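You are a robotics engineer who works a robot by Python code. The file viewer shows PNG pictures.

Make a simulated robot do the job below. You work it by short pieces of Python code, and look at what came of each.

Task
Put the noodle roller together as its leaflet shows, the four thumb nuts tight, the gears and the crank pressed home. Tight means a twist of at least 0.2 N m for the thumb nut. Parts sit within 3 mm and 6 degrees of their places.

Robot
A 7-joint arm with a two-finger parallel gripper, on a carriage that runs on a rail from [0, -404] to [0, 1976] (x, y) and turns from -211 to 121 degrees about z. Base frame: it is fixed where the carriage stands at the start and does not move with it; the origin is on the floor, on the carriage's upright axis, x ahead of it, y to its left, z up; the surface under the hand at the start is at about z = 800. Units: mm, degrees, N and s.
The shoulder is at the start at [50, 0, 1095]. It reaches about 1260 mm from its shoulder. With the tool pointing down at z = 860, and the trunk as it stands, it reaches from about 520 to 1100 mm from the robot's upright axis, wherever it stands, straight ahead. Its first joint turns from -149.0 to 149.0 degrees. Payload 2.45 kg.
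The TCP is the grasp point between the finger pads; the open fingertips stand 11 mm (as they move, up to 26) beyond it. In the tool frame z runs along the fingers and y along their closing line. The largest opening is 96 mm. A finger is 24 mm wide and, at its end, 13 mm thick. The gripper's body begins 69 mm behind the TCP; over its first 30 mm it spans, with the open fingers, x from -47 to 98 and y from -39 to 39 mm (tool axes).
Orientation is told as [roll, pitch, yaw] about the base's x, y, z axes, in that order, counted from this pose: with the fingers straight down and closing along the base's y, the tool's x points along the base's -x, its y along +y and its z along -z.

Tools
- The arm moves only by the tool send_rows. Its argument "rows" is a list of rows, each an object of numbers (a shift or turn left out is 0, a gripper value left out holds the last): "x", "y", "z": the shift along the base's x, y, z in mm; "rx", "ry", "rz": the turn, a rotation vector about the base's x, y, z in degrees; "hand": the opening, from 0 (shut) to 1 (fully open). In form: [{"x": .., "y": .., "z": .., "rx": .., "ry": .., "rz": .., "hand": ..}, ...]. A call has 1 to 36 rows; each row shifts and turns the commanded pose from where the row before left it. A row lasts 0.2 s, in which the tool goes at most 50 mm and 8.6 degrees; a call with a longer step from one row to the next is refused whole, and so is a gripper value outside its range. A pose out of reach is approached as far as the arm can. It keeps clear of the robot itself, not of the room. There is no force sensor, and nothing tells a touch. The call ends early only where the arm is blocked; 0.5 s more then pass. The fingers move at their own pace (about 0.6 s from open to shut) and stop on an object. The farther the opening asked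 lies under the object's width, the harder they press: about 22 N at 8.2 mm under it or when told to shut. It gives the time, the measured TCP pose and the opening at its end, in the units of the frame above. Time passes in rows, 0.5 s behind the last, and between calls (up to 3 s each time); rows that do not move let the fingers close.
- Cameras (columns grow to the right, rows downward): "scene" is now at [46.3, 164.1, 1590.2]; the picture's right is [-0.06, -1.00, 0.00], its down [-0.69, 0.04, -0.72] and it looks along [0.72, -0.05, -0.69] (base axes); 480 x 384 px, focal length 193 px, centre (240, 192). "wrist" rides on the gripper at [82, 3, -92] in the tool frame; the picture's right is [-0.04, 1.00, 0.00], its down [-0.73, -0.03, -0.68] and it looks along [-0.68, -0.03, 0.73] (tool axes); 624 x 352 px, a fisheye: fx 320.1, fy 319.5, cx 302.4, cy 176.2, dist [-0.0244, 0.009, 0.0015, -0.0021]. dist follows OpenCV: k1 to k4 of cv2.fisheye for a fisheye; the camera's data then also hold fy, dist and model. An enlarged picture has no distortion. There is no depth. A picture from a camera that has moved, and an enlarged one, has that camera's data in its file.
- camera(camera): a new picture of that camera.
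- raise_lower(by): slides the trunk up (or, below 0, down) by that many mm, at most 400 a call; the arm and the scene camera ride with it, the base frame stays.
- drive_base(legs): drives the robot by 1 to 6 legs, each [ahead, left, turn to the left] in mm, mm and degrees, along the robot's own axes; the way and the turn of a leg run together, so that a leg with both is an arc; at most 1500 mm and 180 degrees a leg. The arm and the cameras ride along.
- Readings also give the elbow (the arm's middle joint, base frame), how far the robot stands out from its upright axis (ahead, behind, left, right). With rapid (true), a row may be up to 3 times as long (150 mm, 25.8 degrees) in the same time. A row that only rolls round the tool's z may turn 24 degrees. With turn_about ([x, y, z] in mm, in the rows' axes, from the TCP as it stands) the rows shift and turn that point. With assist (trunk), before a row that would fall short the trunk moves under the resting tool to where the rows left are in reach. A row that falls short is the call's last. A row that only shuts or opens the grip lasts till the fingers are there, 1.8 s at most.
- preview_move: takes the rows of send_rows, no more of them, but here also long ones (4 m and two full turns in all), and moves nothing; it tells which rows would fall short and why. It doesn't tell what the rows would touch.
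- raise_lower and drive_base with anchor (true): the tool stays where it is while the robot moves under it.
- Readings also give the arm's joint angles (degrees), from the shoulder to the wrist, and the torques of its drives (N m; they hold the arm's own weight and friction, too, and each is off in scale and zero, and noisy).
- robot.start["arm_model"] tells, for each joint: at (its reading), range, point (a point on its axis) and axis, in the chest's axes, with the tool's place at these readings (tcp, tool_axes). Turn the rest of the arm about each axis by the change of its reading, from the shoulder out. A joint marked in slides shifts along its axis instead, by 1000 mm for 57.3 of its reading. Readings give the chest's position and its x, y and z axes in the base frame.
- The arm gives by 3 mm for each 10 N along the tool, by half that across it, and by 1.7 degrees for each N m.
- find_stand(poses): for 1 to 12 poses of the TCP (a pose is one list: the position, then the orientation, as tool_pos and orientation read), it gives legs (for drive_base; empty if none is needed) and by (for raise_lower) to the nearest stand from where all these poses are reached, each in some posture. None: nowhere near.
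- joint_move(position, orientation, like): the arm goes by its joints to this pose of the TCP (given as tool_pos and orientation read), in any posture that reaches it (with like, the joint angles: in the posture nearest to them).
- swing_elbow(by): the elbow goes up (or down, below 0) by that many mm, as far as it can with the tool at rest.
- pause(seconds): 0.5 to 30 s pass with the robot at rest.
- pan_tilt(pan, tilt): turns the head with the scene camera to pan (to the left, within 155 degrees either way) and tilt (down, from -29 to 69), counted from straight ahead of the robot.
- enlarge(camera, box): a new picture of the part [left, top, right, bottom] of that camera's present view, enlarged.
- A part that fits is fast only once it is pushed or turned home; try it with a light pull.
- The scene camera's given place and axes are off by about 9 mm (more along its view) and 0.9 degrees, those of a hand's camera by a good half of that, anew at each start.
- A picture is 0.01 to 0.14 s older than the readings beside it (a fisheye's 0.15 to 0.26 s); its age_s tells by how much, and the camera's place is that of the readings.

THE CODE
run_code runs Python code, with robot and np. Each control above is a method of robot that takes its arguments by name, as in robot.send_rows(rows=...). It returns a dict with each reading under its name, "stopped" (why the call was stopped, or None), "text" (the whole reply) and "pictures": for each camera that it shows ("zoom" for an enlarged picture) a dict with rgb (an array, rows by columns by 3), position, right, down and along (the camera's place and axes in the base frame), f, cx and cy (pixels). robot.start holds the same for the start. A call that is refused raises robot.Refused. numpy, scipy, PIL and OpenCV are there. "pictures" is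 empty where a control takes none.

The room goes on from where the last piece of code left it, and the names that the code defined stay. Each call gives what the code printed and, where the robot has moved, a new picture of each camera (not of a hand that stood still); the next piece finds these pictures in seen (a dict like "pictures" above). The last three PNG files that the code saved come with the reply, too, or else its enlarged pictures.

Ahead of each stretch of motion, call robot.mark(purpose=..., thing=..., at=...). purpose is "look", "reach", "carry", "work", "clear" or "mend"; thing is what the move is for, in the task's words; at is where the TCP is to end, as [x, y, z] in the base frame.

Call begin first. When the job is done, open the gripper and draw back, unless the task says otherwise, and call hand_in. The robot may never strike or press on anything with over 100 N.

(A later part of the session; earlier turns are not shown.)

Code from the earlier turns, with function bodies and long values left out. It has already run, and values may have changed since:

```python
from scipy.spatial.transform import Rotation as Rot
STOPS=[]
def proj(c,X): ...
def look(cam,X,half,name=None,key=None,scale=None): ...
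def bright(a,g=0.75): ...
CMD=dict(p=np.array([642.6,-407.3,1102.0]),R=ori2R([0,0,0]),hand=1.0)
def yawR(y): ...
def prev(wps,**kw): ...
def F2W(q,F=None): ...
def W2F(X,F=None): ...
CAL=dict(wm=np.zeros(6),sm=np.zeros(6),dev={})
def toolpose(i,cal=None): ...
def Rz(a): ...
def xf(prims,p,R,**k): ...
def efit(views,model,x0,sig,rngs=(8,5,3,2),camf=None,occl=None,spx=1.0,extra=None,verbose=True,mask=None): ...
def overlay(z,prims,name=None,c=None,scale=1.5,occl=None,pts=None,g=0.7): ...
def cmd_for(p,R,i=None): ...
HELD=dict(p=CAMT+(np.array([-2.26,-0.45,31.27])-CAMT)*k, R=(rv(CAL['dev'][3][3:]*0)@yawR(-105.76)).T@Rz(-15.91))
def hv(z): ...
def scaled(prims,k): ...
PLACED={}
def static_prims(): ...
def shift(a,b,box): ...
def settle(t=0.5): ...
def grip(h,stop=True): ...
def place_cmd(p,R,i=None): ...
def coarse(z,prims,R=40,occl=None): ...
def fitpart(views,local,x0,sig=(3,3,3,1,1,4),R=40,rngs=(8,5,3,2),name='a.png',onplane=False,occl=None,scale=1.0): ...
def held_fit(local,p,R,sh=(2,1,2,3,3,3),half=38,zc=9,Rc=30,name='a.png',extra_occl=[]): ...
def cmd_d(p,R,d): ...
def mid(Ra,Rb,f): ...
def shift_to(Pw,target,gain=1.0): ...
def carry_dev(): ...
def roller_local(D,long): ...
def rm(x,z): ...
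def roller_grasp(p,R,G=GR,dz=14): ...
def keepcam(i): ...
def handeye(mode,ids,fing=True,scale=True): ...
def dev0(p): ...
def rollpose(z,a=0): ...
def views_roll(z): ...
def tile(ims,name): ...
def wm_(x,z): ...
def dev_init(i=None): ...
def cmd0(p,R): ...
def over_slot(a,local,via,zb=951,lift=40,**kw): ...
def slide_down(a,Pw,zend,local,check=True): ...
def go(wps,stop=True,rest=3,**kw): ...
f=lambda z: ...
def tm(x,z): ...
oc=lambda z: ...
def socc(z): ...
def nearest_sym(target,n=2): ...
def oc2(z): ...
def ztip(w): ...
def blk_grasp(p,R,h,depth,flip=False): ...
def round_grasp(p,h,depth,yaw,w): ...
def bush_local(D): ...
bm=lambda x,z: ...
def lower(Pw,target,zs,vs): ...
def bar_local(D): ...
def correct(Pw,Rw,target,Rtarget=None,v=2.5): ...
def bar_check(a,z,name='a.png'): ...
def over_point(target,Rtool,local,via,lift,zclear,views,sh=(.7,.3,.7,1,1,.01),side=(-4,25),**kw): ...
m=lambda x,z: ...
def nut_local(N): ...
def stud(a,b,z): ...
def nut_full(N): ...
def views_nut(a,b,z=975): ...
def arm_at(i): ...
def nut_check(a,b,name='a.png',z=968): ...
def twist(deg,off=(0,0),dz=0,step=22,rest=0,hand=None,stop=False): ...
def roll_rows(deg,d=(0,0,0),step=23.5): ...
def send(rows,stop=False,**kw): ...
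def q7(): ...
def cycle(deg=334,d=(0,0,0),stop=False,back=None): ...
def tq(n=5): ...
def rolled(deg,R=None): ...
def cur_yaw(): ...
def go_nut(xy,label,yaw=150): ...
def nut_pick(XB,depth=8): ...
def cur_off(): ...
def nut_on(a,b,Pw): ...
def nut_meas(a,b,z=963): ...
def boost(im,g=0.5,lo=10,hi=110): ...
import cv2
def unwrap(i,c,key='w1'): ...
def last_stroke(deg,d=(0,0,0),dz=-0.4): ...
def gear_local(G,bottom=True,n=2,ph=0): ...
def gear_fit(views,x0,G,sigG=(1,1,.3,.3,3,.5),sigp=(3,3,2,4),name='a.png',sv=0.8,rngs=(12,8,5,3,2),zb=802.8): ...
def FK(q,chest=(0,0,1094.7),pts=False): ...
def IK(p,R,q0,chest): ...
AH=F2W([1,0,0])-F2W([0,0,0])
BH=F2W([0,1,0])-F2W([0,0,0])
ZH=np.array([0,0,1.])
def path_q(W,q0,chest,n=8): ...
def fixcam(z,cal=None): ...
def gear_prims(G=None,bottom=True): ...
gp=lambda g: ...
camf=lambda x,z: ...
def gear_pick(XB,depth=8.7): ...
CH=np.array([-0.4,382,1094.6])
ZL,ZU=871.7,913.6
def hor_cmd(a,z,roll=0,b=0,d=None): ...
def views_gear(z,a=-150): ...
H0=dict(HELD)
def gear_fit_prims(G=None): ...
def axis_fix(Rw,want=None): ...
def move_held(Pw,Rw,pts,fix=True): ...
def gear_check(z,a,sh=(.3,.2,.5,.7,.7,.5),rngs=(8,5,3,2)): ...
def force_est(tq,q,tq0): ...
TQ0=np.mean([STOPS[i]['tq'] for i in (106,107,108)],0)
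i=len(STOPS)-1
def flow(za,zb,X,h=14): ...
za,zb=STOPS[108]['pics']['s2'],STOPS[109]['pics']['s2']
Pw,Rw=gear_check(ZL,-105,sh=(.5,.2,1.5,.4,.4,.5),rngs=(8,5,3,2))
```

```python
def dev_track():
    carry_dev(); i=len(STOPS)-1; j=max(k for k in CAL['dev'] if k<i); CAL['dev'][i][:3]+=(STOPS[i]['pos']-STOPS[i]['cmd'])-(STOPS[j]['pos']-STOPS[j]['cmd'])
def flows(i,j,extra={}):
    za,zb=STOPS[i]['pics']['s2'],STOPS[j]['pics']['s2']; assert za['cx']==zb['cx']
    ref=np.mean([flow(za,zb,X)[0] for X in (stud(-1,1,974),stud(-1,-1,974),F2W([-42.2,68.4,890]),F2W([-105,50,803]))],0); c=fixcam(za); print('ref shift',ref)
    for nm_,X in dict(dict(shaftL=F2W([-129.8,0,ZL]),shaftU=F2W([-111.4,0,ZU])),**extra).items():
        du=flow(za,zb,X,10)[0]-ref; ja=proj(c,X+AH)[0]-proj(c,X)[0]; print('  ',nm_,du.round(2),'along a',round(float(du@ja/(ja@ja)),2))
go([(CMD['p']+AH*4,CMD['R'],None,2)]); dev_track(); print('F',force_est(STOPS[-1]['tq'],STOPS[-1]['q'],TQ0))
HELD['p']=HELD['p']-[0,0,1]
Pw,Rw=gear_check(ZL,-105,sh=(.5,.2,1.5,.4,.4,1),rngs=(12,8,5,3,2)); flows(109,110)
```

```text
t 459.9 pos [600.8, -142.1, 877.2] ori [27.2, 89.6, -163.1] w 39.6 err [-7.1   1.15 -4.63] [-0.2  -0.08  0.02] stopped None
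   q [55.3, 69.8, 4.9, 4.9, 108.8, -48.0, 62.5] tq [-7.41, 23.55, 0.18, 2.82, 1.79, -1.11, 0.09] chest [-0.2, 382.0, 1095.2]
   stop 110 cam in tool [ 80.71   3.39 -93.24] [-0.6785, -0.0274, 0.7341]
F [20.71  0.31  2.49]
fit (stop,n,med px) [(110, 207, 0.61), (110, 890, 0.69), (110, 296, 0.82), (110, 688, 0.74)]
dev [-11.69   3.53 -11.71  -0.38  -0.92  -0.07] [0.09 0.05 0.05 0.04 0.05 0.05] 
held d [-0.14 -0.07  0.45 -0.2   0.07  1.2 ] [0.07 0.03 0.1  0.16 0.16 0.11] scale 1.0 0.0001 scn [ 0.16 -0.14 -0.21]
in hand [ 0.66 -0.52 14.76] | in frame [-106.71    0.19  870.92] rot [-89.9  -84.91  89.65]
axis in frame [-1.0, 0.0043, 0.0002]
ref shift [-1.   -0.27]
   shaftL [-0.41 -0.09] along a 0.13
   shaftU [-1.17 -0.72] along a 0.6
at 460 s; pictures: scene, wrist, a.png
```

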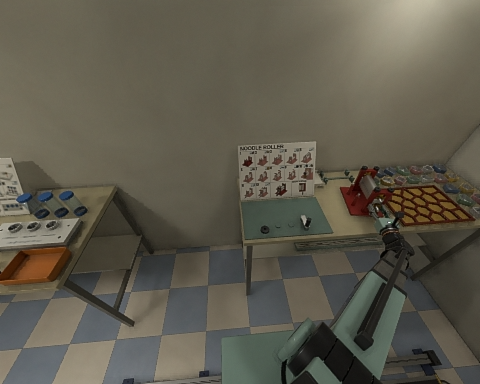

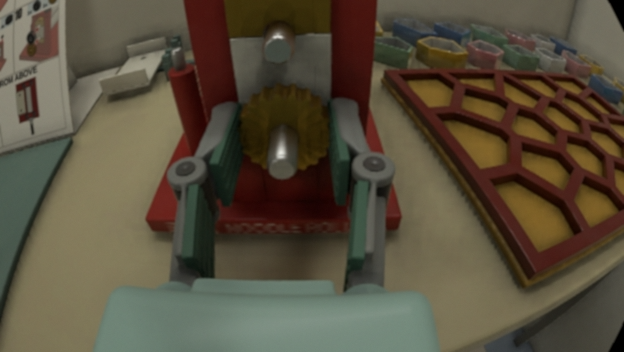

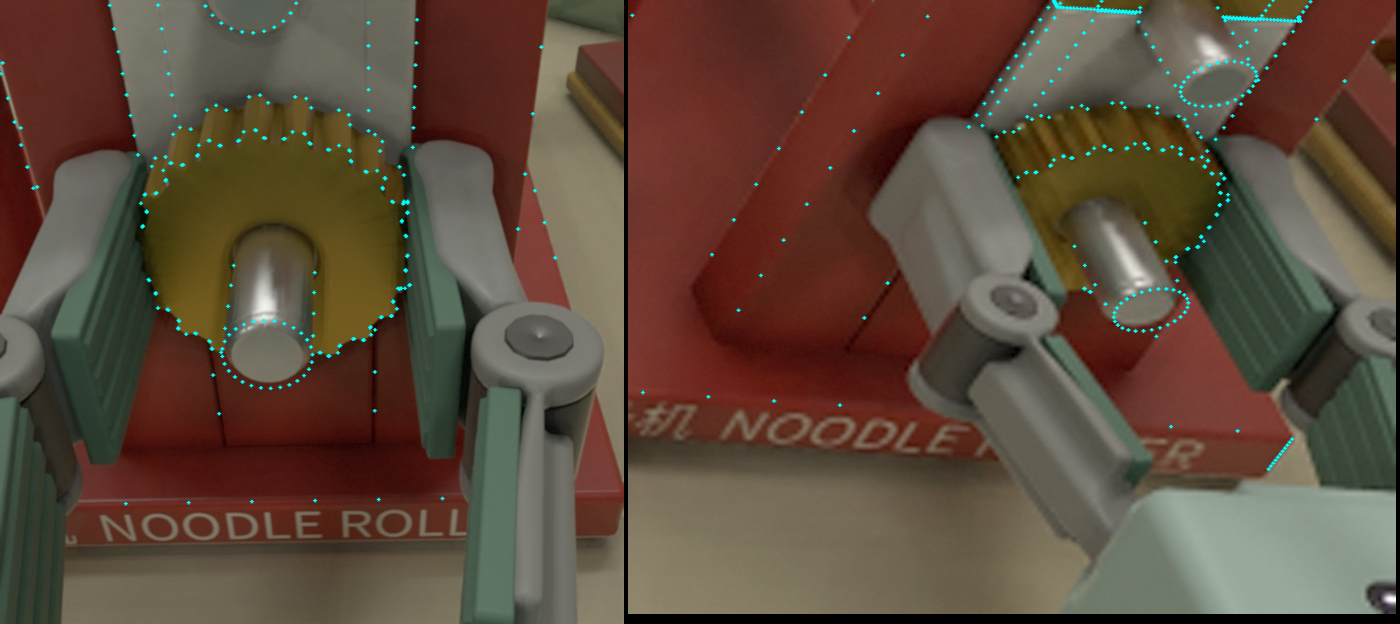

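```python
go([(CMD['p']-AH*14.5,CMD['R'],None,3)]); dev_track(); print('F',force_est(STOPS[-1]['tq'],STOPS[-1]['q'],TQ0))
HELD['p']=HELD['p']+[0,0,0.6]
Pw,Rw=gear_check(ZL,-109,sh=(.5,.2,1.5,.4,.4,1),rngs=(14,8,5,3,2)); flows(108,111)
```

```text
t 462.0 pos [598.5, -141.8, 876.3] ori [43.5, 89.9, -146.8] w 39.6 err [ 4.86 -1.19 -5.53] [-0.14 -0.38  0.02] stopped None
   q [55.6, 69.7, 4.8, 4.8, 109.1, -48.4, 62.3] tq [3.29, 16.52, -14.59, -11.59, 1.03, -0.46, -0.16] chest [0.3, 380.4, 1094.5]
   stop 111 cam in tool [ 82.58   1.57 -93.75] [-0.6779, -0.0266, 0.7346]
F [-4.2  -0.24 -2.56]
fit (stop,n,med px) [(111, 207, 0.6), (111, 897, 0.64), (111, 314, 0.76), (111, 712, 0.72)]
dev [ -0.28   1.8  -11.74  -0.4   -1.15   0.09] [0.1  0.06 0.05 0.04 0.06 0.05] 
held d [ 0.01 -0.04 -0.67  0.13 -0.06 -0.03] [0.08 0.03 0.11 0.17 0.16 0.11] scale 1.0 0.0001 scn [ 0.15 -0.1  -0.11]
in hand [ 0.67 -0.55 14.69] | in frame [-109.74    0.64  870.96] rot [-91.91 -84.9   91.95]
axis in frame [-1.0, -0.0007, -0.003]
ref shift [0.75 0.21]
   shaftL [0.64 4.11] along a -1.92
   shaftU [-0.95 -1.32] along a 0.8
at 462 s; pictures: scene, wrist, a.png
```

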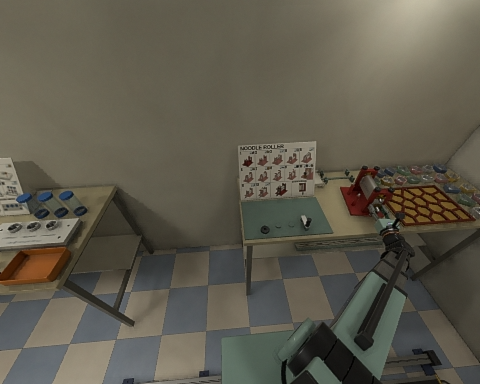

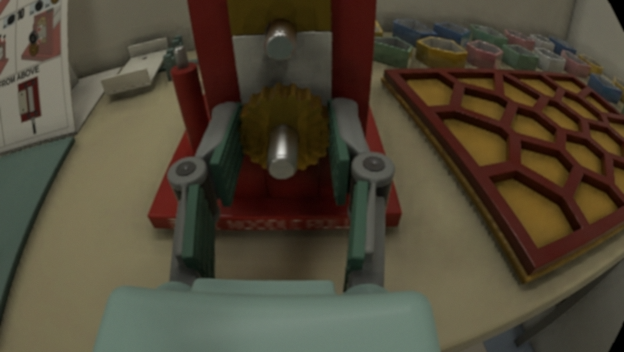

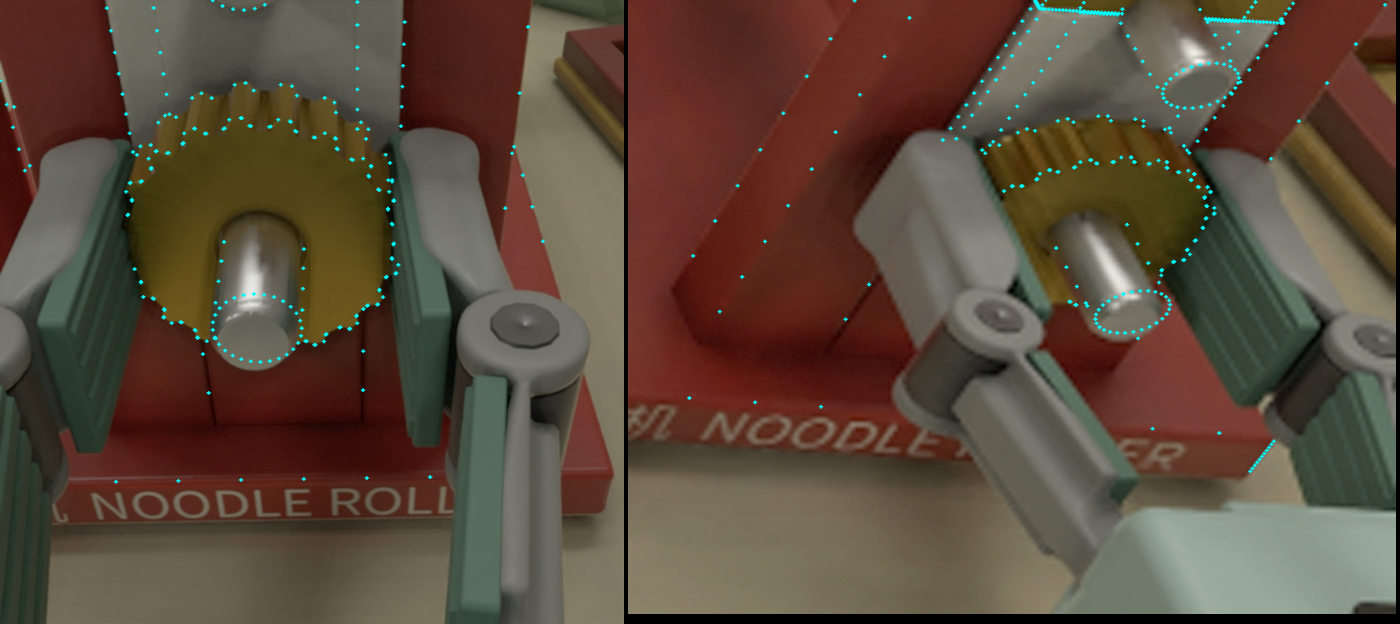

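```python
def phase(Rw): t=Rw[:,0]; return np.degrees(np.arctan2(t@BH,t[2]))%18
PH1=phase(Rw); print('phase lower',PH1); GL=dict(P=Pw.copy(),R=Rw.copy())
XK=fitpart([STOPS[102]['pics']['gearK']],gear_prims(),np.r_[575,405,815,0,0,14],sig=(3,3,3,.01,.01,3),name=None,R=30,onplane=True)
XB102=fitpart([STOPS[102]['pics']['gearB']],gear_prims(),np.r_[631,337,815,0,0,17],sig=(3,3,3,.01,.01,3),name=None,R=30,onplane=True)
yaw=180+(XK[5]-(9-PH1))%18+18; print('yaw',yaw)
DEVG=CAL['dev'][103].copy()
pg=np.r_[XK[:2],815.5-8.3+ztip(41)]; Rg=yawR(yaw); p,_=cmd_d(pg-Rg@[0,-0.45,0],Rg,DEVG); R=Rg
P0,Ra=CMD['p'].copy(),CMD['R'].copy()
W=[(P0-AH*40,Ra,None,20),(P0-AH*62+BH*45+[0,0,30],mid(Ra,R,0.1)),(np.array([595,75,965.]),mid(Ra,R,0.45)),(np.array([600,270,965.]),mid(Ra,R,0.8),58/96),(p+[3,-12,85],mid(Ra,R,0.98)),(p+[0,0,55],R),(p+[0,0,30],R,None,18)]
Q=path_q([(P0,Ra)]+[w[:2] for w in W],STOPS[-1]['q'],CH,3); print(Q.round(1)); prev(W)
```

```text
phase lower 5.099902002941167
fit (stop,n,med px) [(102, 161, 0.35)]
part [577.68 404.51 816.03   0.     0.    13.94] +- [0.15 0.07 0.31 0.01 0.01 0.08]
fit (stop,n,med px) [(102, 160, 0.39)]
part [632.41 337.26 815.9   -0.     0.    16.89] +- [0.08 0.02 0.28 0.01 0.01 0.07]
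yaw 208.03833300953863
[[ 56.6  69.9   4.4   4.4 107.7 -49.3  63.5]
 [ 57.5  69.6   4.2   4.2 107.3 -50.2  63.5]
 [ 58.5  69.3   3.9   3.9 107.  -51.2  63.5]
 [ 58.3  70.8   3.4   3.4 102.1 -50.3  66.7]
 [ 58.   72.4   2.8   2.8  96.9 -49.6  70.2]
 [ 57.5  74.1   2.3   2.3  91.6 -49.2  74. ]
 [ 52.4  79.5   1.4   1.4  73.3 -46.8  88.1]
 [ 46.1  85.3   0.9   0.9  53.6 -48.4 104.4]
 [ 38.9  91.2   0.8   0.8  36.2 -54.5 119.1]
 [ 31.1  94.5   0.6   0.6  23.1 -62.1 129.6]
 [ 22.5  97.1   0.7   0.7  13.1 -71.4 137.9]
 [ 13.8  98.7   1.2   1.2   6.1 -81.6 144.2]
 [  8.9  97.8   1.3   1.3   3.4 -85.5 147.4]
 [  3.9  96.6   1.5   1.5   1.5 -89.5 150.5]
 [ -0.9  95.2   1.8   1.8   0.2 -93.4 153.4]
 [ -1.3  94.1   1.8   1.8   0.2 -92.9 153.7]
 [ -1.8  93.    1.9   1.9   0.1 -92.4 154. ]
 [ -2.3  92.    1.9   1.9   0.  -92.  154.2]
 [ -2.3  91.    1.9   1.9   0.  -91.  154.2]
 [ -2.3  90.1   1.9   1.9   0.  -90.1 154.2]
 [ -2.3  89.2   1.9   1.9   0.  -89.2 154.2]]
20 every row is in reach
at 462 s; pictures: scene, wrist
```

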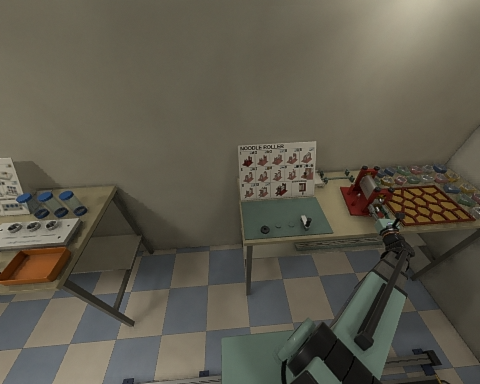

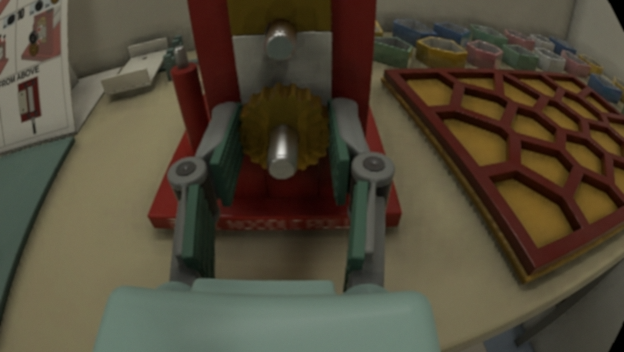

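```python
robot.mark(purpose='clear',thing='brass gear',at=[float(v) for v in W[0][0]])
grip(54/96,stop=False)
robot.mark(purpose='reach',thing='black gear',at=[float(v) for v in pg])
go(W,rest=4); dev_init()
v1=look('wrist',XK[:3],34,None,'gearK'); v2=look('wrist',[595,207,840],75,None,'crank'); v3=look('scene',F2W([-90,10,895]),100,None,'s2'); v4=look('scene',F2W([-112,0,ZL+10]),48,None,'s1')
XK=fitpart([v1],gear_prims(),XK,sig=(2,2,2,.01,.01,2),name='a.png',R=30,onplane=True)
tile([bright(v3['rgb'],0.7),bright(v4['rgb'],0.7)],'b.png')
```

```text
t 462.8 pos [595.7, -142.1, 877.0] ori [48.9, 89.9, -141.3] w 54.0 err [ 2.06 -1.49 -4.83] [-0.15 -0.38  0.12] stopped None
   q [55.7, 69.6, 4.8, 4.8, 109.1, -48.6, 62.3] tq [1.46, 16.63, -11.64, -9.55, 1.09, -0.61, -0.04] chest [-0.1, 380.4, 1094.5]
t 467.7 pos [576.9, 402.1, 865.5] ori [0.3, 0.5, -151.9] w 58.0 err [ 2.29 -0.79 -5.38] [-0.03 -0.58  0.06] stopped None
   q [-2.1, 88.6, 1.9, 1.9, 0.0, -88.1, 154.2] tq [1.29, 14.05, 0.05, -0.26, 0.15, 0.04, 0.01] chest [-0.0, 380.4, 1094.5]
   stop 112 cam in tool [ 82.01   1.67 -90.68] [-0.679, -0.0267, 0.7336]
fit (stop,n,med px) [(112, 153, 0.31)]
part [578.48 403.79 815.51   0.     0.    13.95] +- [0.07 0.03 0.12 0.01 0.01 0.06]
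at 468 s; pictures: scene, wrist, a.png, b.png
```

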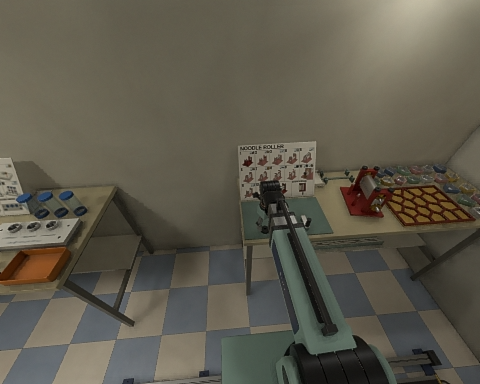

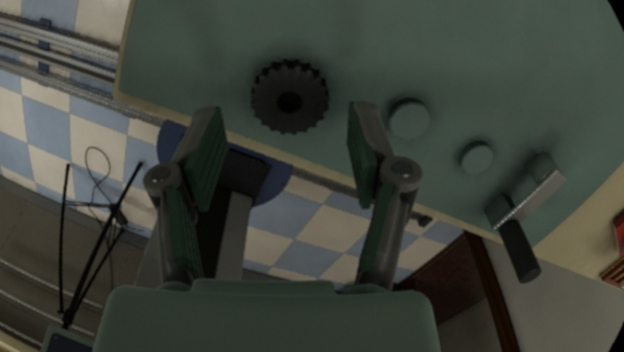

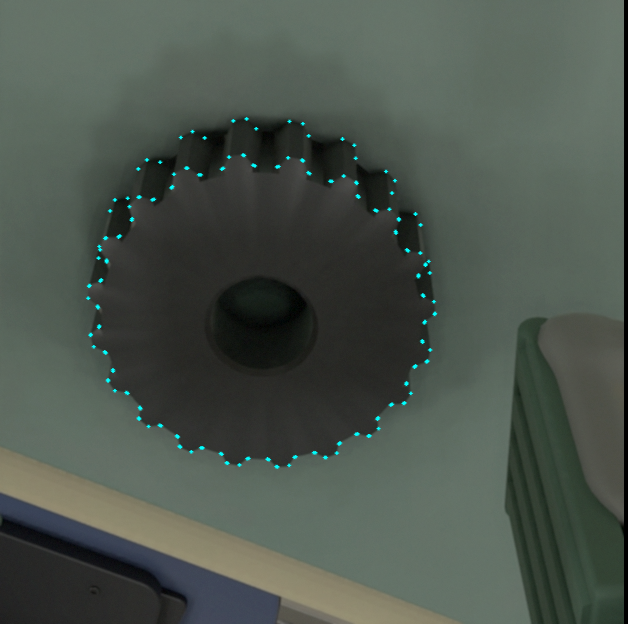

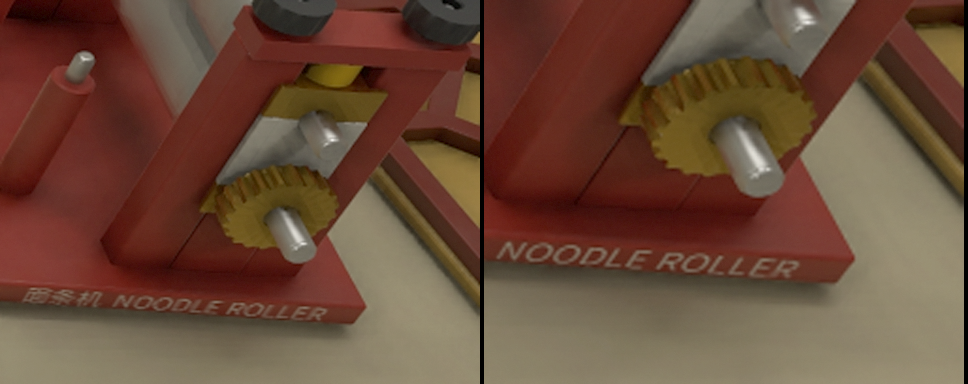

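```python
def gearR(ph):
    t=np.cos(np.radians(ph))*ZH+np.sin(np.radians(ph))*BH; z=-AH; return np.c_[t,np.cross(z,t),z]
def fit_mounted(views,a0,z0,ph0,name='c.png',rngs=(6,4,3,2),occ=lambda z:[]):
    m=lambda x,z: xf(gear_prims(),F2W([x[0],x[1],z0+x[2]]),gearR(x[3]))
    best=None
    x,sd=efit(views,m,np.array([a0,0,0,ph0],float),(2,.5,.5,3),rngs=rngs,occl=occ); print('gear a,b,dz,phase',x,sd)
    if name: tile([overlay(v,m(x,v),occl=occ(v),scale=1.6 if v['cam']=='scene' else 1) for v in views],name)
    return x
xL=fit_mounted([v4],-109.7,ZL,PH1)
def gear_pick(XB,top=17.6):
    pg=np.r_[XB[:2],XB[2]+top]; pt,Rt=toolpose(len(STOPS)-1); pg=pg-Rt@[0,-0.45,0]; p,_=cmd_for(pg,Rt); R=CMD['R']; print(p,CMD['p'])
    assert np.linalg.norm(p[:2]-CMD['p'][:2])<8
    go([(p+[0,0,16],R,None,15),(p,R,None,12)],stop=False); r=grip(28/96); dev_init(); assert 37<r['gripper_width']<46
    pt,Rt=toolpose(len(STOPS)-1); Rg=Rt.T@Rz(XB[5]); 
    held_fit(gear_prims(),[0,-0.45,top],Rg,sh=(2,1,2,.5,.5,3),zc=-3,half=34,Rc=20,name='b.png')
    print('predicted in hand',Rt.T@(XB[:3]-pt), 'gear axis in tool',HELD['R'][:,2],'tooth 0 at',np.degrees(np.arctan2(HELD['R'][1,0],HELD['R'][0,0])))
gear_pick(XK)
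v2=look('wrist',[595,207,840],75,None,'crank')
```

```text
fit (stop,n,med px) [(112, 160, 0.71)]
gear a,b,dz,phase [-109.53    0.52   -0.28    5.27] [0.36 0.31 0.37 0.2 ]
[574.45 401.54 839.88] [574.61 402.89 870.88]
t 469.0 pos [576.9, 401.3, 834.1] ori [0.3, 0.5, -151.9] w 58.0 err [ 2.45 -0.24 -5.78] [-0.03 -0.58  0.06] stopped None
   q [-2.0, 85.1, 1.9, 1.9, 0.0, -84.7, 154.1] tq [1.89, 14.47, -1.91, -1.62, -0.04, 0.02, 0.09] chest [-0.0, 380.4, 1094.5]
t 470.0 pos [576.9, 401.3, 834.4] ori [0.3, 0.5, -151.9] w 39.4 err [ 2.45 -0.24 -5.48] [-0.03 -0.58  0.06] stopped None
   q [-2.0, 85.2, 1.9, 1.9, 0.0, -84.7, 154.1] tq [1.09, 13.6, -0.91, -0.69, 0.18, 0.01, -0.16] chest [-0.0, 380.4, 1094.5]
   stop 113
fit (stop,n,med px) [(113, 136, 0.43)]
in hand [-0.27 -0.45 17.32] turn [-0.06 -0.12  0.21] +- [0.11 0.03 0.17 0.17 0.17 0.09]
predicted in hand [ 0.03 -0.11 17.45] gear axis in tool [ 0.01  0.   -1.  ] tooth 0 at 14.182068097922642
at 470 s; pictures: scene, wrist, c.png, b.png
```

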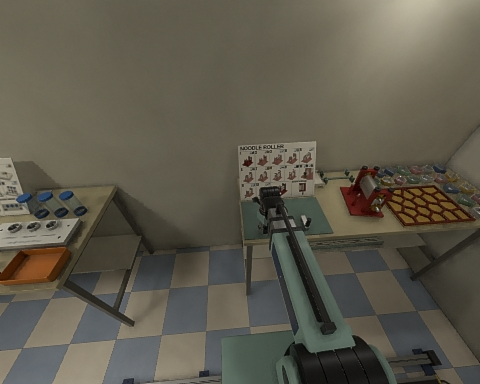

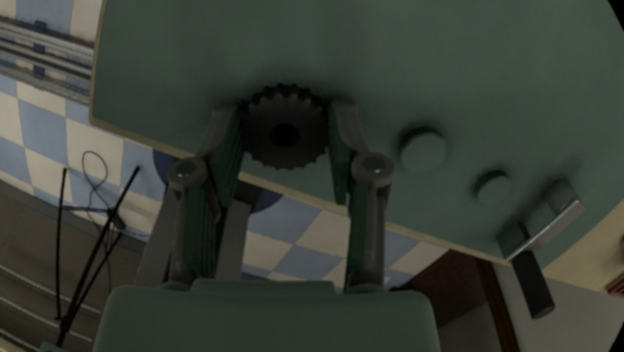

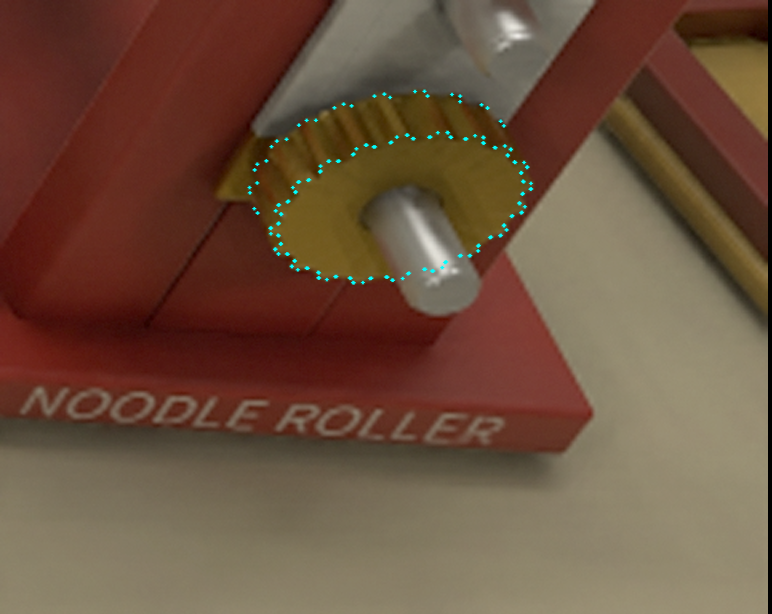

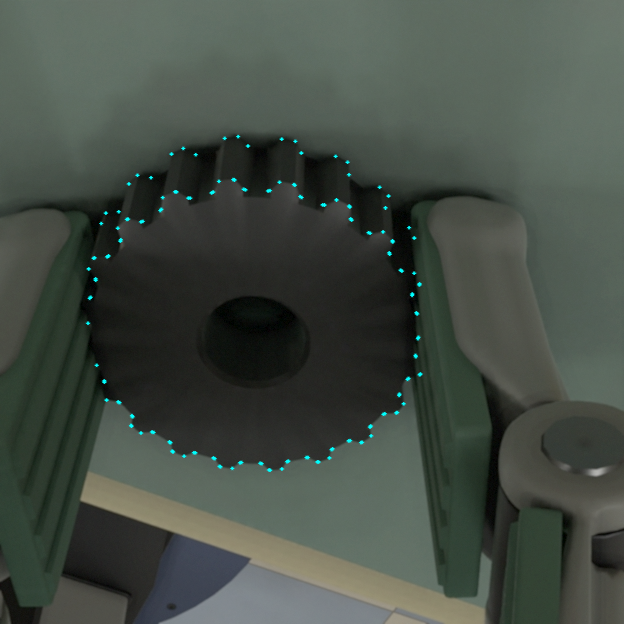

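```python
def shift_placed(key,da): PLACED[key]=[dict(q,c=q['c']+AH*da) for q in PLACED[key]]
shift_placed('roll1',-1.9); shift_placed('roll2',0.8)
PLACED['gearL']=xf(gear_prims(),F2W([-109.65,0,ZL]),gearR(5.2))
DEVH=np.r_[-1.5,1.3,-12,-0.3,-0.9,0.1]
robot.mark(purpose='carry',thing='black gear',at=[float(v) for v in hor_cmd(-106.7,ZU)[0]])
p5,R5=hor_cmd(-135,ZU); P0,Ra=CMD['p'].copy(),CMD['R'].copy()
W=[(P0+[0,0,55],Ra),(np.array([598,300,960.]),mid(Ra,R5,0.17)),(np.array([605,75,975.]),mid(Ra,R5,0.55)),(p5-AH*22+BH*50+[0,0,18],mid(Ra,R5,0.9)),(p5-AH*14,R5),(p5,R5,None,10)]
Q=path_q([(P0,Ra)]+[w[:2] for w in W],STOPS[-1]['q'],CH,3); print(Q.min(0),Q.max(0)); assert Q[:,2].min()>0.3
go(W,rest=4); i=len(STOPS)-1
CAL['dev'][i]=CAL['dev'][107].copy(); CAL['dev'][i][:3]+=(STOPS[i]['pos']-STOPS[i]['cmd'])-(STOPS[107]['pos']-STOPS[107]['cmd']); CAL['dev'][i][3:]=DEVH[3:]
Pw,Rw=gear_check(ZU,-135,sh=(.4,.2,.5,.4,.4,.5),rngs=(16,10,6,3,2)); print('phase',phase(Rw))
```

```text
[ -2.13  73.48   0.68   0.68   0.01 -91.85  69.08] [ 58.5   98.46   3.73   3.73 103.55 -46.25 154.1 ]
t 474.7 pos [567.1, -136.2, 919.3] ori [-11.7, 89.0, 157.6] w 39.4 err [-0.25 -0.72 -6.57] [ 0.08  0.03 -0.1 ] stopped None
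   q [57.6, 73.1, 3.8, 3.8, 104.2, -48.6, 68.3] tq [1.48, 17.0, -9.85, -7.32, 1.21, -0.46, -0.13] chest [-0.0, 380.4, 1094.5]
   stop 114 cam in tool [ 81.54   3.06 -92.37] [-0.6772, -0.0262, 0.7352]
fit (stop,n,med px) [(114, 487, 0.59), (114, 1105, 0.61), (114, 448, 0.94), (114, 833, 0.8)]
dev [ -3.81   2.14 -12.29  -0.09  -0.34  -0.34] [0.08 0.04 0.06 0.04 0.02 0.02] 
held d [-0.2  -0.02  0.38 -0.05  0.24  0.13] [0.07 0.03 0.09 0.15 0.13 0.09] scale 1.0 0.0001 scn [ 0.02  0.01 -0.01]
in hand [-0.46 -0.47 17.7 ] | in frame [-137.04    0.28  912.93] rot [ 86.39 -75.55 -86.87]
axis in frame [-0.9999, 0.0065, 0.0157]
phase 3.5715223573491297
at 475 s; pictures: scene, wrist, a.png
```

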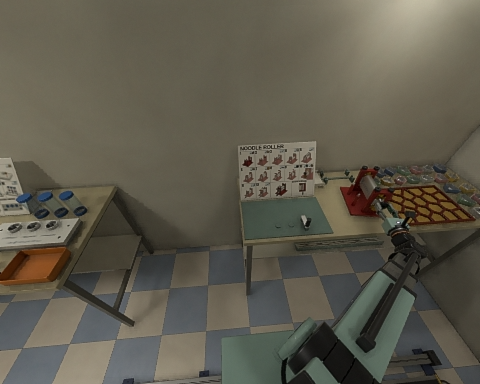

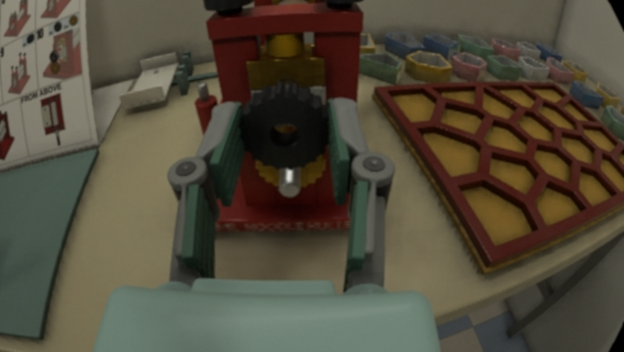

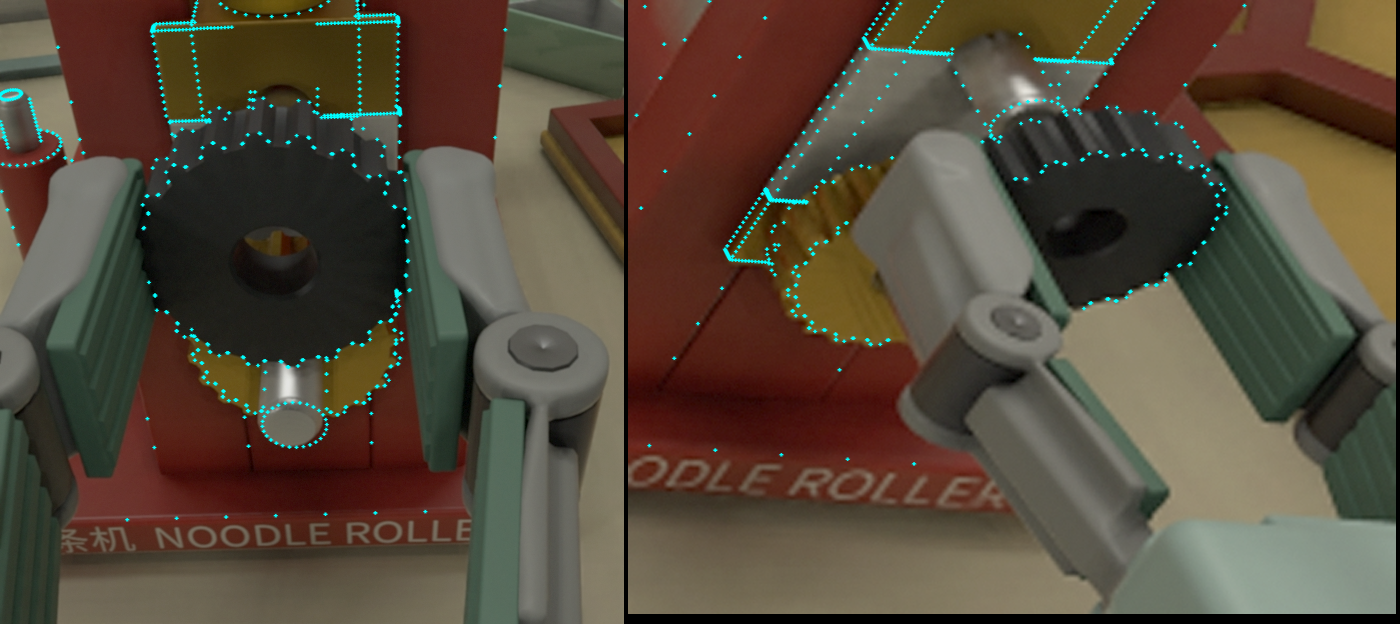

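```python
move_held(Pw,Rw,[(-128,0,ZU-0.3,5),(-123.3,0,ZU-0.3,3)],fix=False)
Pw,Rw=gear_check(ZU,-123,sh=(.3,.2,.3,.3,.3,.5)); print('phase',phase(Rw))
e=W2F(Pw)[1:]-[0,ZU-0.3]; print(e)
if np.linalg.norm(e)<1.0:
    move_held(Pw,Rw,[(-122,e[0]*0.3,ZU-0.3+e[1]*0.3,1.2),(-117,e[0]*0.3,ZU-0.3+e[1]*0.3,1.5),(-111,e[0]*0.3,ZU-0.3+e[1]*0.3,2)],fix=False)
    Pw,Rw=gear_check(ZU,-111,sh=(.3,.2,.5,.3,.3,.5)); print('phase',phase(Rw))
```

```text
t 476.6 pos [582.2, -138.0, 920.2] ori [-11.5, 89.0, 157.6] w 39.4 err [ 1.39  0.27 -6.04] [ 0.08  0.03 -0.3 ] stopped None
   q [56.6, 73.5, 4.1, 4.1, 104.4, -47.5, 68.5] tq [1.88, 17.6, -9.67, -7.79, 1.18, -0.56, 0.09] chest [-0.0, 380.4, 1094.5]
   stop 115 cam in tool [ 81.93   3.21 -93.11] [-0.6788, -0.0288, 0.7338]
fit (stop,n,med px) [(115, 465, 0.75), (115, 1098, 0.63), (115, 489, 0.98), (115, 740, 0.77)]
dev [ -2.97   1.91 -11.62  -0.4   -0.28  -0.3 ] [0.07 0.04 0.06 0.04 0.02 0.03] 
held d [-0.03 -0.07  0.03 -0.2  -0.04 -0.13] [0.07 0.03 0.09 0.15 0.13 0.1 ] scale 1.0 0.0001 scn [-0.04  0.07  0.06]
in hand [-0.5  -0.53 17.73] | in frame [-122.41    0.    913.94] rot [ 86.15 -76.   -86.81]
axis in frame [-0.9998, 0.0095, 0.0163]
phase 4.021350631113165
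[0.   0.64]
t 479.1 pos [593.0, -141.0, 919.6] ori [-11.7, 88.9, 157.5] w 39.4 err [ 0.97 -0.65 -6.19] [ 0.12  0.12 -0.2 ] stopped None
   q [55.7, 73.7, 4.3, 4.3, 104.6, -46.7, 68.4] tq [1.35, 16.84, -9.54, -6.97, 1.23, -0.74, 0.0] chest [-0.0, 380.4, 1094.5]
   stop 116 cam in tool [ 81.71   1.49 -91.1 ] [-0.6776, -0.0267, 0.735]
fit (stop,n,med px) [(116, 533, 0.82), (116, 1152, 0.63), (116, 488, 0.82), (116, 707, 0.69)]
dev [ -2.57   2.28 -11.34  -0.3   -0.29  -0.28] [0.07 0.03 0.05 0.03 0.03 0.03] 
held d [-0.13 -0.01  0.08 -0.01 -0.18 -0.03] [0.07 0.03 0.09 0.16 0.13 0.11] scale 1.0 0.0001 scn [ 0.03 -0.   -0.01]
in hand [-0.62 -0.54 17.81] | in frame [-110.6     0.45  913.64] rot [ 85.39 -75.92 -86.05]
axis in frame [-0.9998, 0.0091, 0.0195]
phase 3.95552061126139
at 479 s; pictures: scene, wrist, a.png
```

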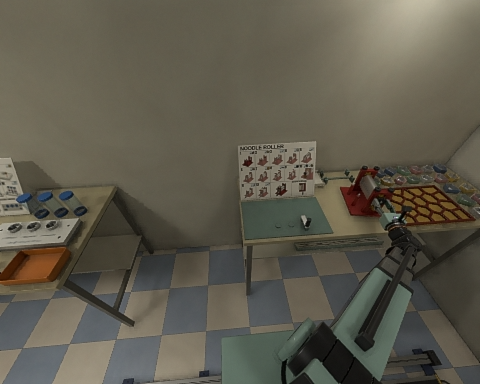

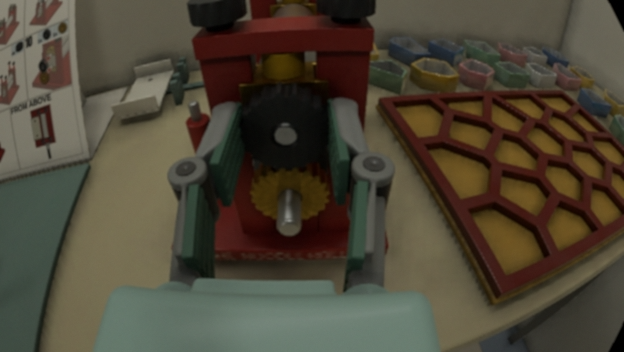

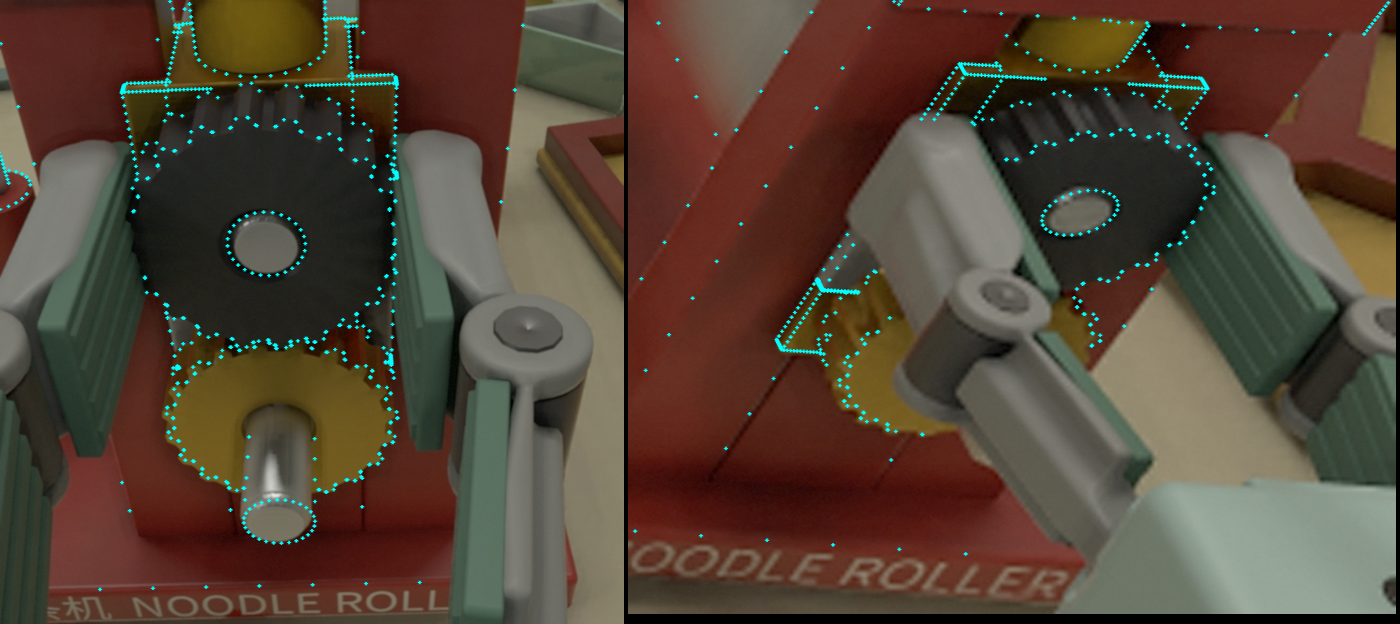

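```python
robot.mark(purpose='work',thing='black gear',at=[float(v) for v in CMD['p']+AH*4])
TQ0=np.mean([STOPS[i]['tq'] for i in (114,115,116)],0)
go([(CMD['p']+AH*12.5,CMD['R'],None,2)]); dev_track(); print('F',force_est(STOPS[-1]['tq'],STOPS[-1]['q'],TQ0))
HELD['p']=HELD['p']-[0,0,1]
Pw,Rw=gear_check(ZU,-107,sh=(.5,.2,1.5,.4,.4,1.5),rngs=(14,8,5,3,2)); print('phase',phase(Rw)); flows(116,117)
```

```text
t 481.6 pos [600.3, -140.6, 919.7] ori [-5.4, 88.9, 163.8] w 39.4 err [-4.02  2.03 -6.09] [ 0.    0.16 -0.2 ] stopped None
   q [55.2, 73.8, 4.4, 4.4, 104.6, -46.0, 68.5] tq [-5.83, 20.45, -0.44, 2.13, 1.47, -0.94, 0.04] chest [-1.2, 381.3, 1095.4]
   stop 117 cam in tool [ 81.95   4.47 -93.04] [-0.6781, -0.0259, 0.7345]
F [15.68  0.9   1.87]
fit (stop,n,med px) [(117, 483, 0.76), (117, 1110, 0.61), (117, 460, 0.98), (117, 653, 0.81)]
dev [ -9.4    3.48 -11.04  -0.42  -0.13  -0.42] [0.07 0.03 0.05 0.04 0.03 0.02] 
held d [-0.23  0.12 -0.54  0.21  0.36  2.37] [0.07 0.03 0.09 0.18 0.15 0.11] scale 1.0 0.0001 scn [ 0.01  0.01 -0.04]
in hand [-0.85 -0.42 16.27] | in frame [-106.57    0.24  913.7 ] rot [ 86.81 -73.71 -87.38]
axis in frame [-0.9998, 0.0078, 0.0156]
phase 1.728013314464004
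ref shift [-2.21 -0.41]
   shaftL [4.33 0.62] along a -1.27
   shaftU [-3.13 -4.76] along a 2.82
at 482 s; pictures: scene, wrist, a.png
```

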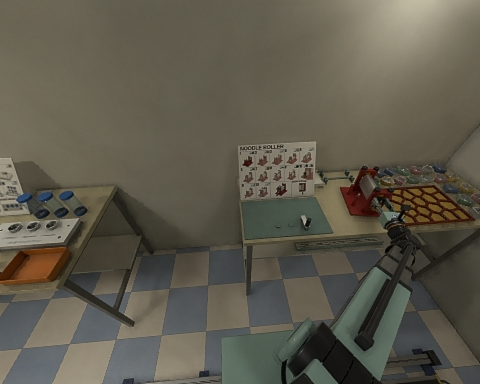

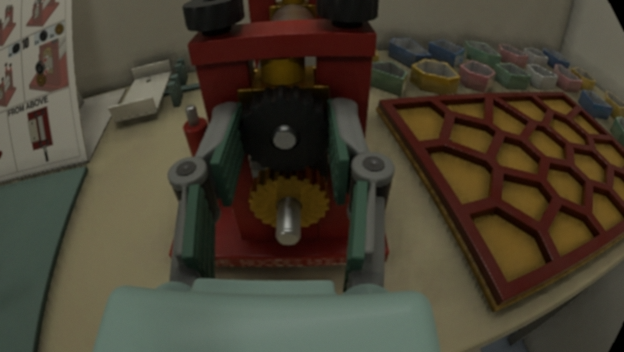

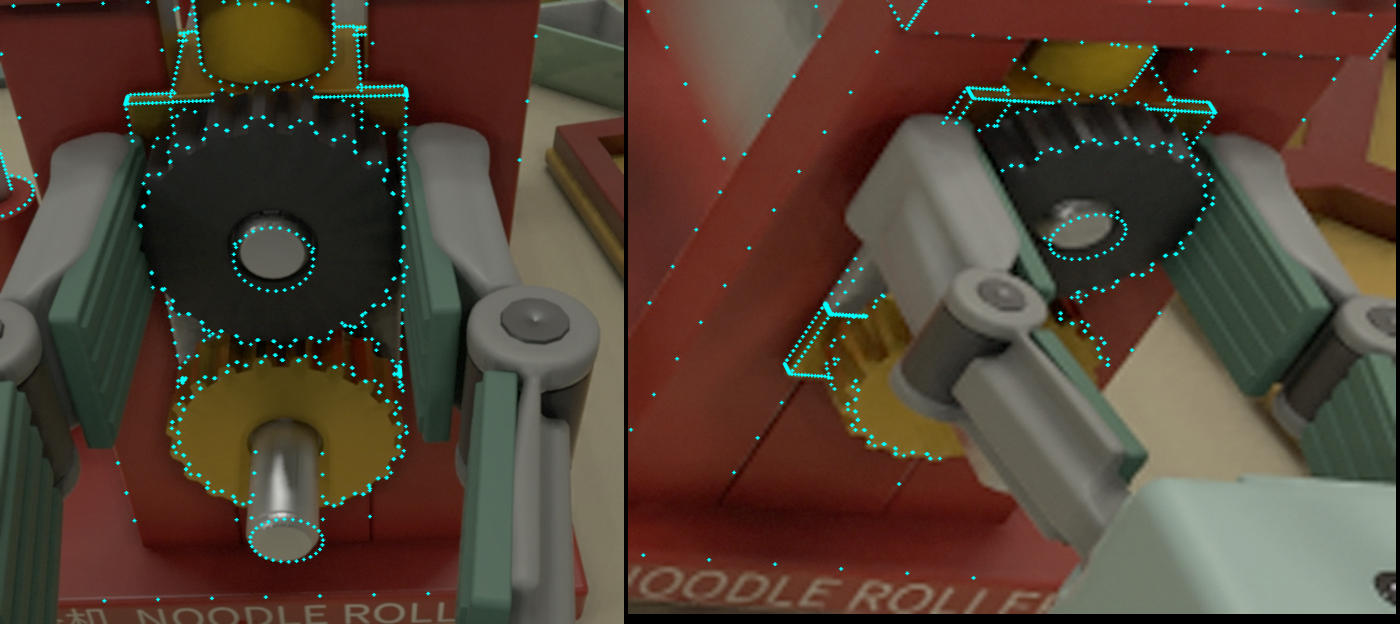

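```python
go([(CMD['p']-AH*13,CMD['R'],None,3)]); dev_track(); print('F',force_est(STOPS[-1]['tq'],STOPS[-1]['q'],TQ0))
Pw,Rw=gear_check(ZU,-109,sh=(.5,.2,1.5,.4,.4,1.5),rngs=(14,8,5,3,2)); print('phase',phase(Rw))
tile([cv2.resize(bright(STOPS[i]['pics']['w1']['rgb'],0.6),None,fx=1,fy=1) for i in (116,117,118)],'b.png')
```

```text
t 483.7 pos [594.9, -140.2, 920.2] ori [-11.5, 89.0, 157.6] w 39.4 err [ 3.36  0.06 -5.59] [ 0.08  0.03 -0.3 ] stopped None
   q [55.6, 73.7, 4.3, 4.3, 104.6, -46.5, 68.5] tq [1.83, 16.19, -11.15, -11.04, 0.99, -0.47, -0.02] chest [0.7, 380.4, 1095.5]
   stop 118 cam in tool [ 81.86   4.09 -91.82] [-0.6795, -0.029, 0.7331]
F [-3.07  0.41 -1.24]
fit (stop,n,med px) [(118, 516, 0.77), (118, 1140, 0.57), (118, 494, 0.97), (118, 707, 0.73)]
dev [ -0.33   2.52 -10.95  -0.27  -0.15  -0.45] [0.07 0.03 0.05 0.04 0.03 0.03] 
held d [ 0.02 -0.   -0.12  0.35  0.58  0.03] [0.07 0.03 0.1  0.18 0.14 0.11] scale 1.0 0.0001 scn [-0.13  0.16  0.19]
in hand [-0.83 -0.43 16.15] | in frame [-110.59    0.94  913.8 ] rot [ 88.84 -73.56 -89.01]
axis in frame [-1.0, 0.0022, 0.0057]
phase 1.5635955643576658
at 484 s; pictures: scene, wrist, a.png, b.png
```

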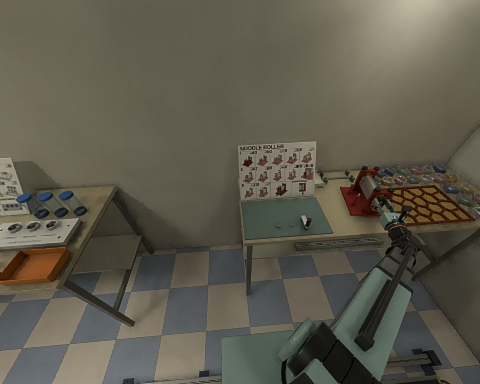

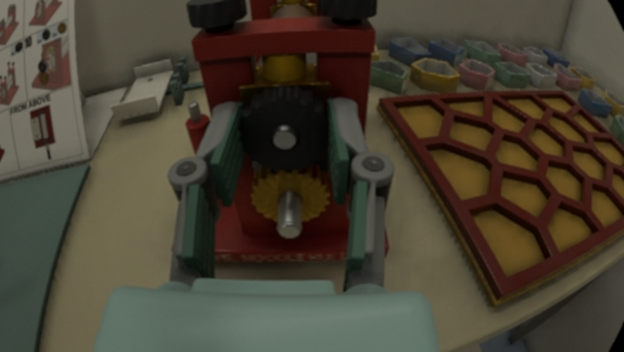

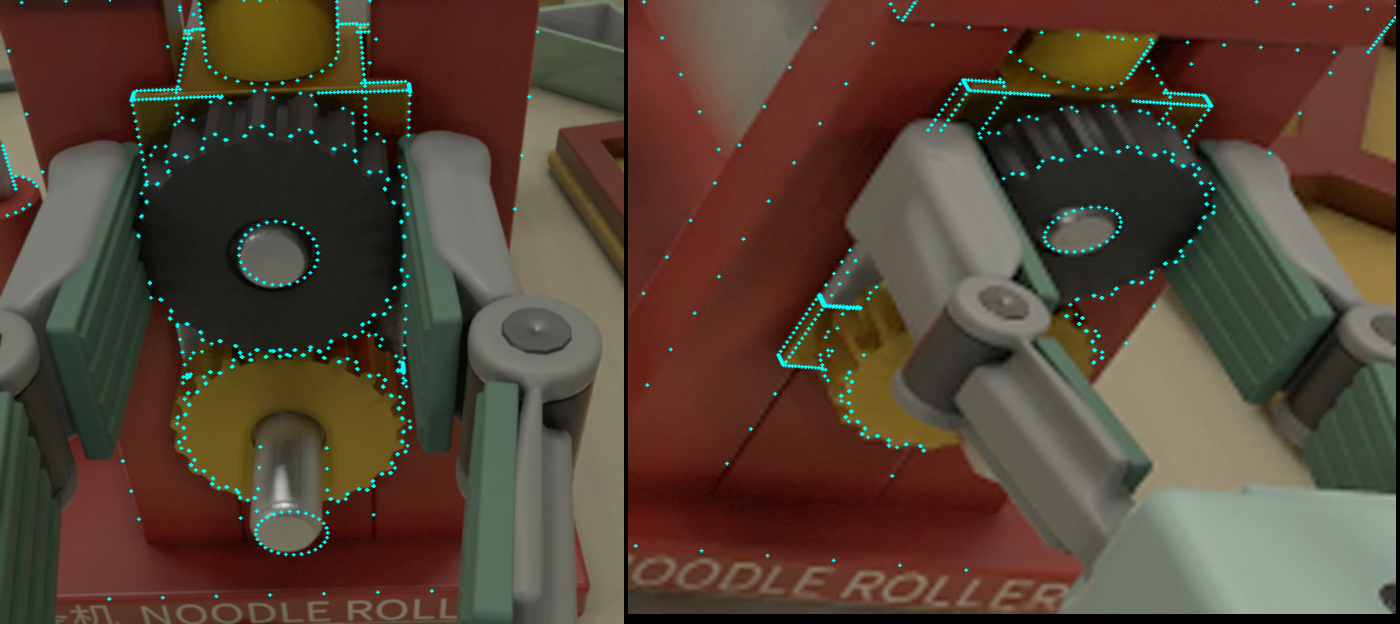

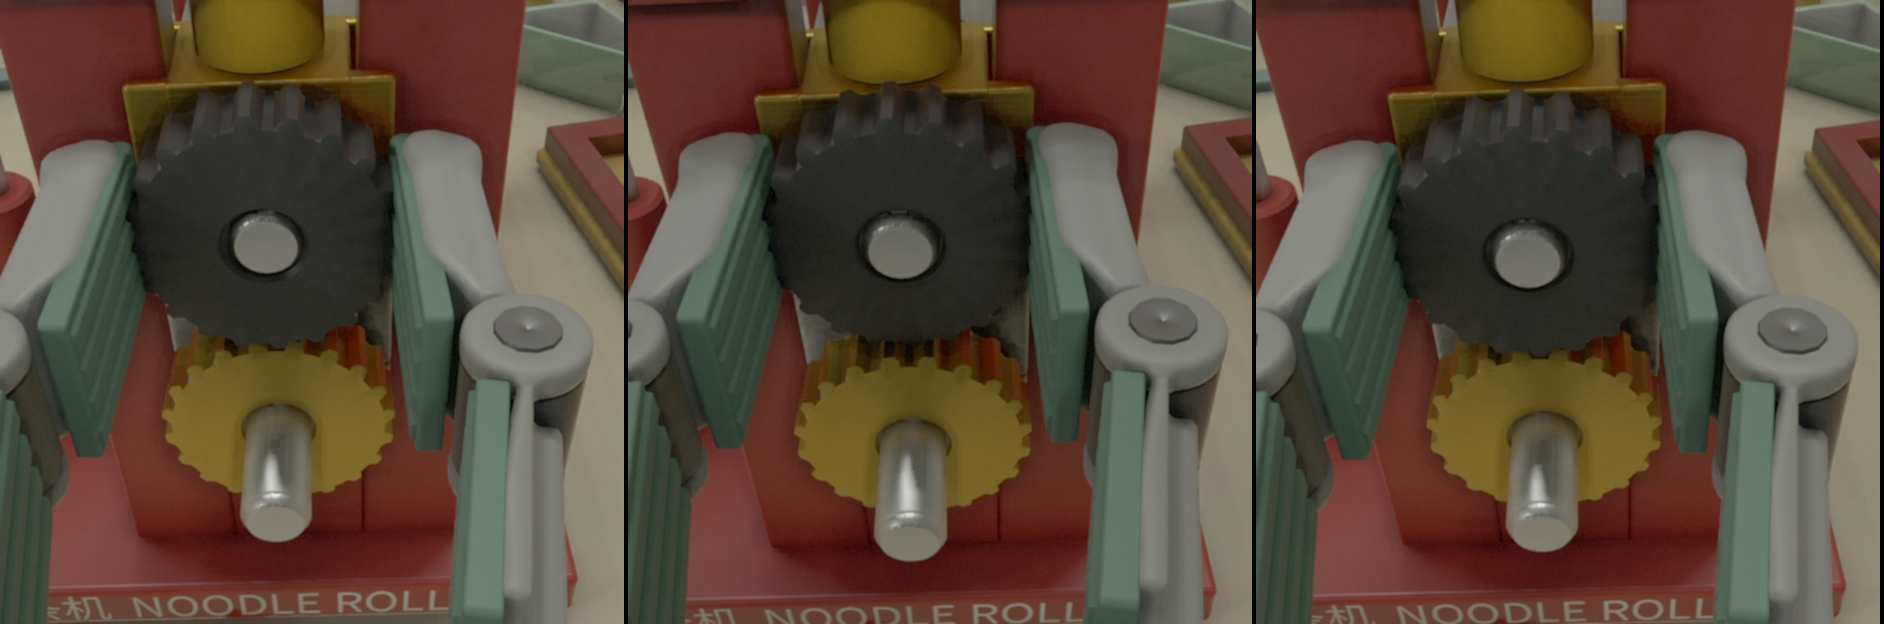

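```python
tile([bright(STOPS[i]['pics']['crank']['rgb'],0.6) for i in (103,104,113)],'a.png')
c=STOPS[-1]['scene']
l1=robot.enlarge(camera='scene',box=[284,164,318,184])['pictures']['zoom']; l2=robot.enlarge(camera='scene',box=[238,179,278,200])['pictures']['zoom']; l3=robot.enlarge(camera='scene',box=[270,178,316,199])['pictures']['zoom']
tile([bright(l['rgb'],0.7) for l in (l1,l2,l3)],'b.png')
v5=look('scene',[595,207,835],60,None,'crank')
tile([cv2.resize(bright(z['rgb'],0.6),None,fx=1.5,fy=1.5,interpolation=cv2.INTER_CUBIC) for z in (v5,STOPS[86]['pics']['crank'])],'c.png')
```

```text
at 484 s; pictures: a.png, b.png, c.png
```

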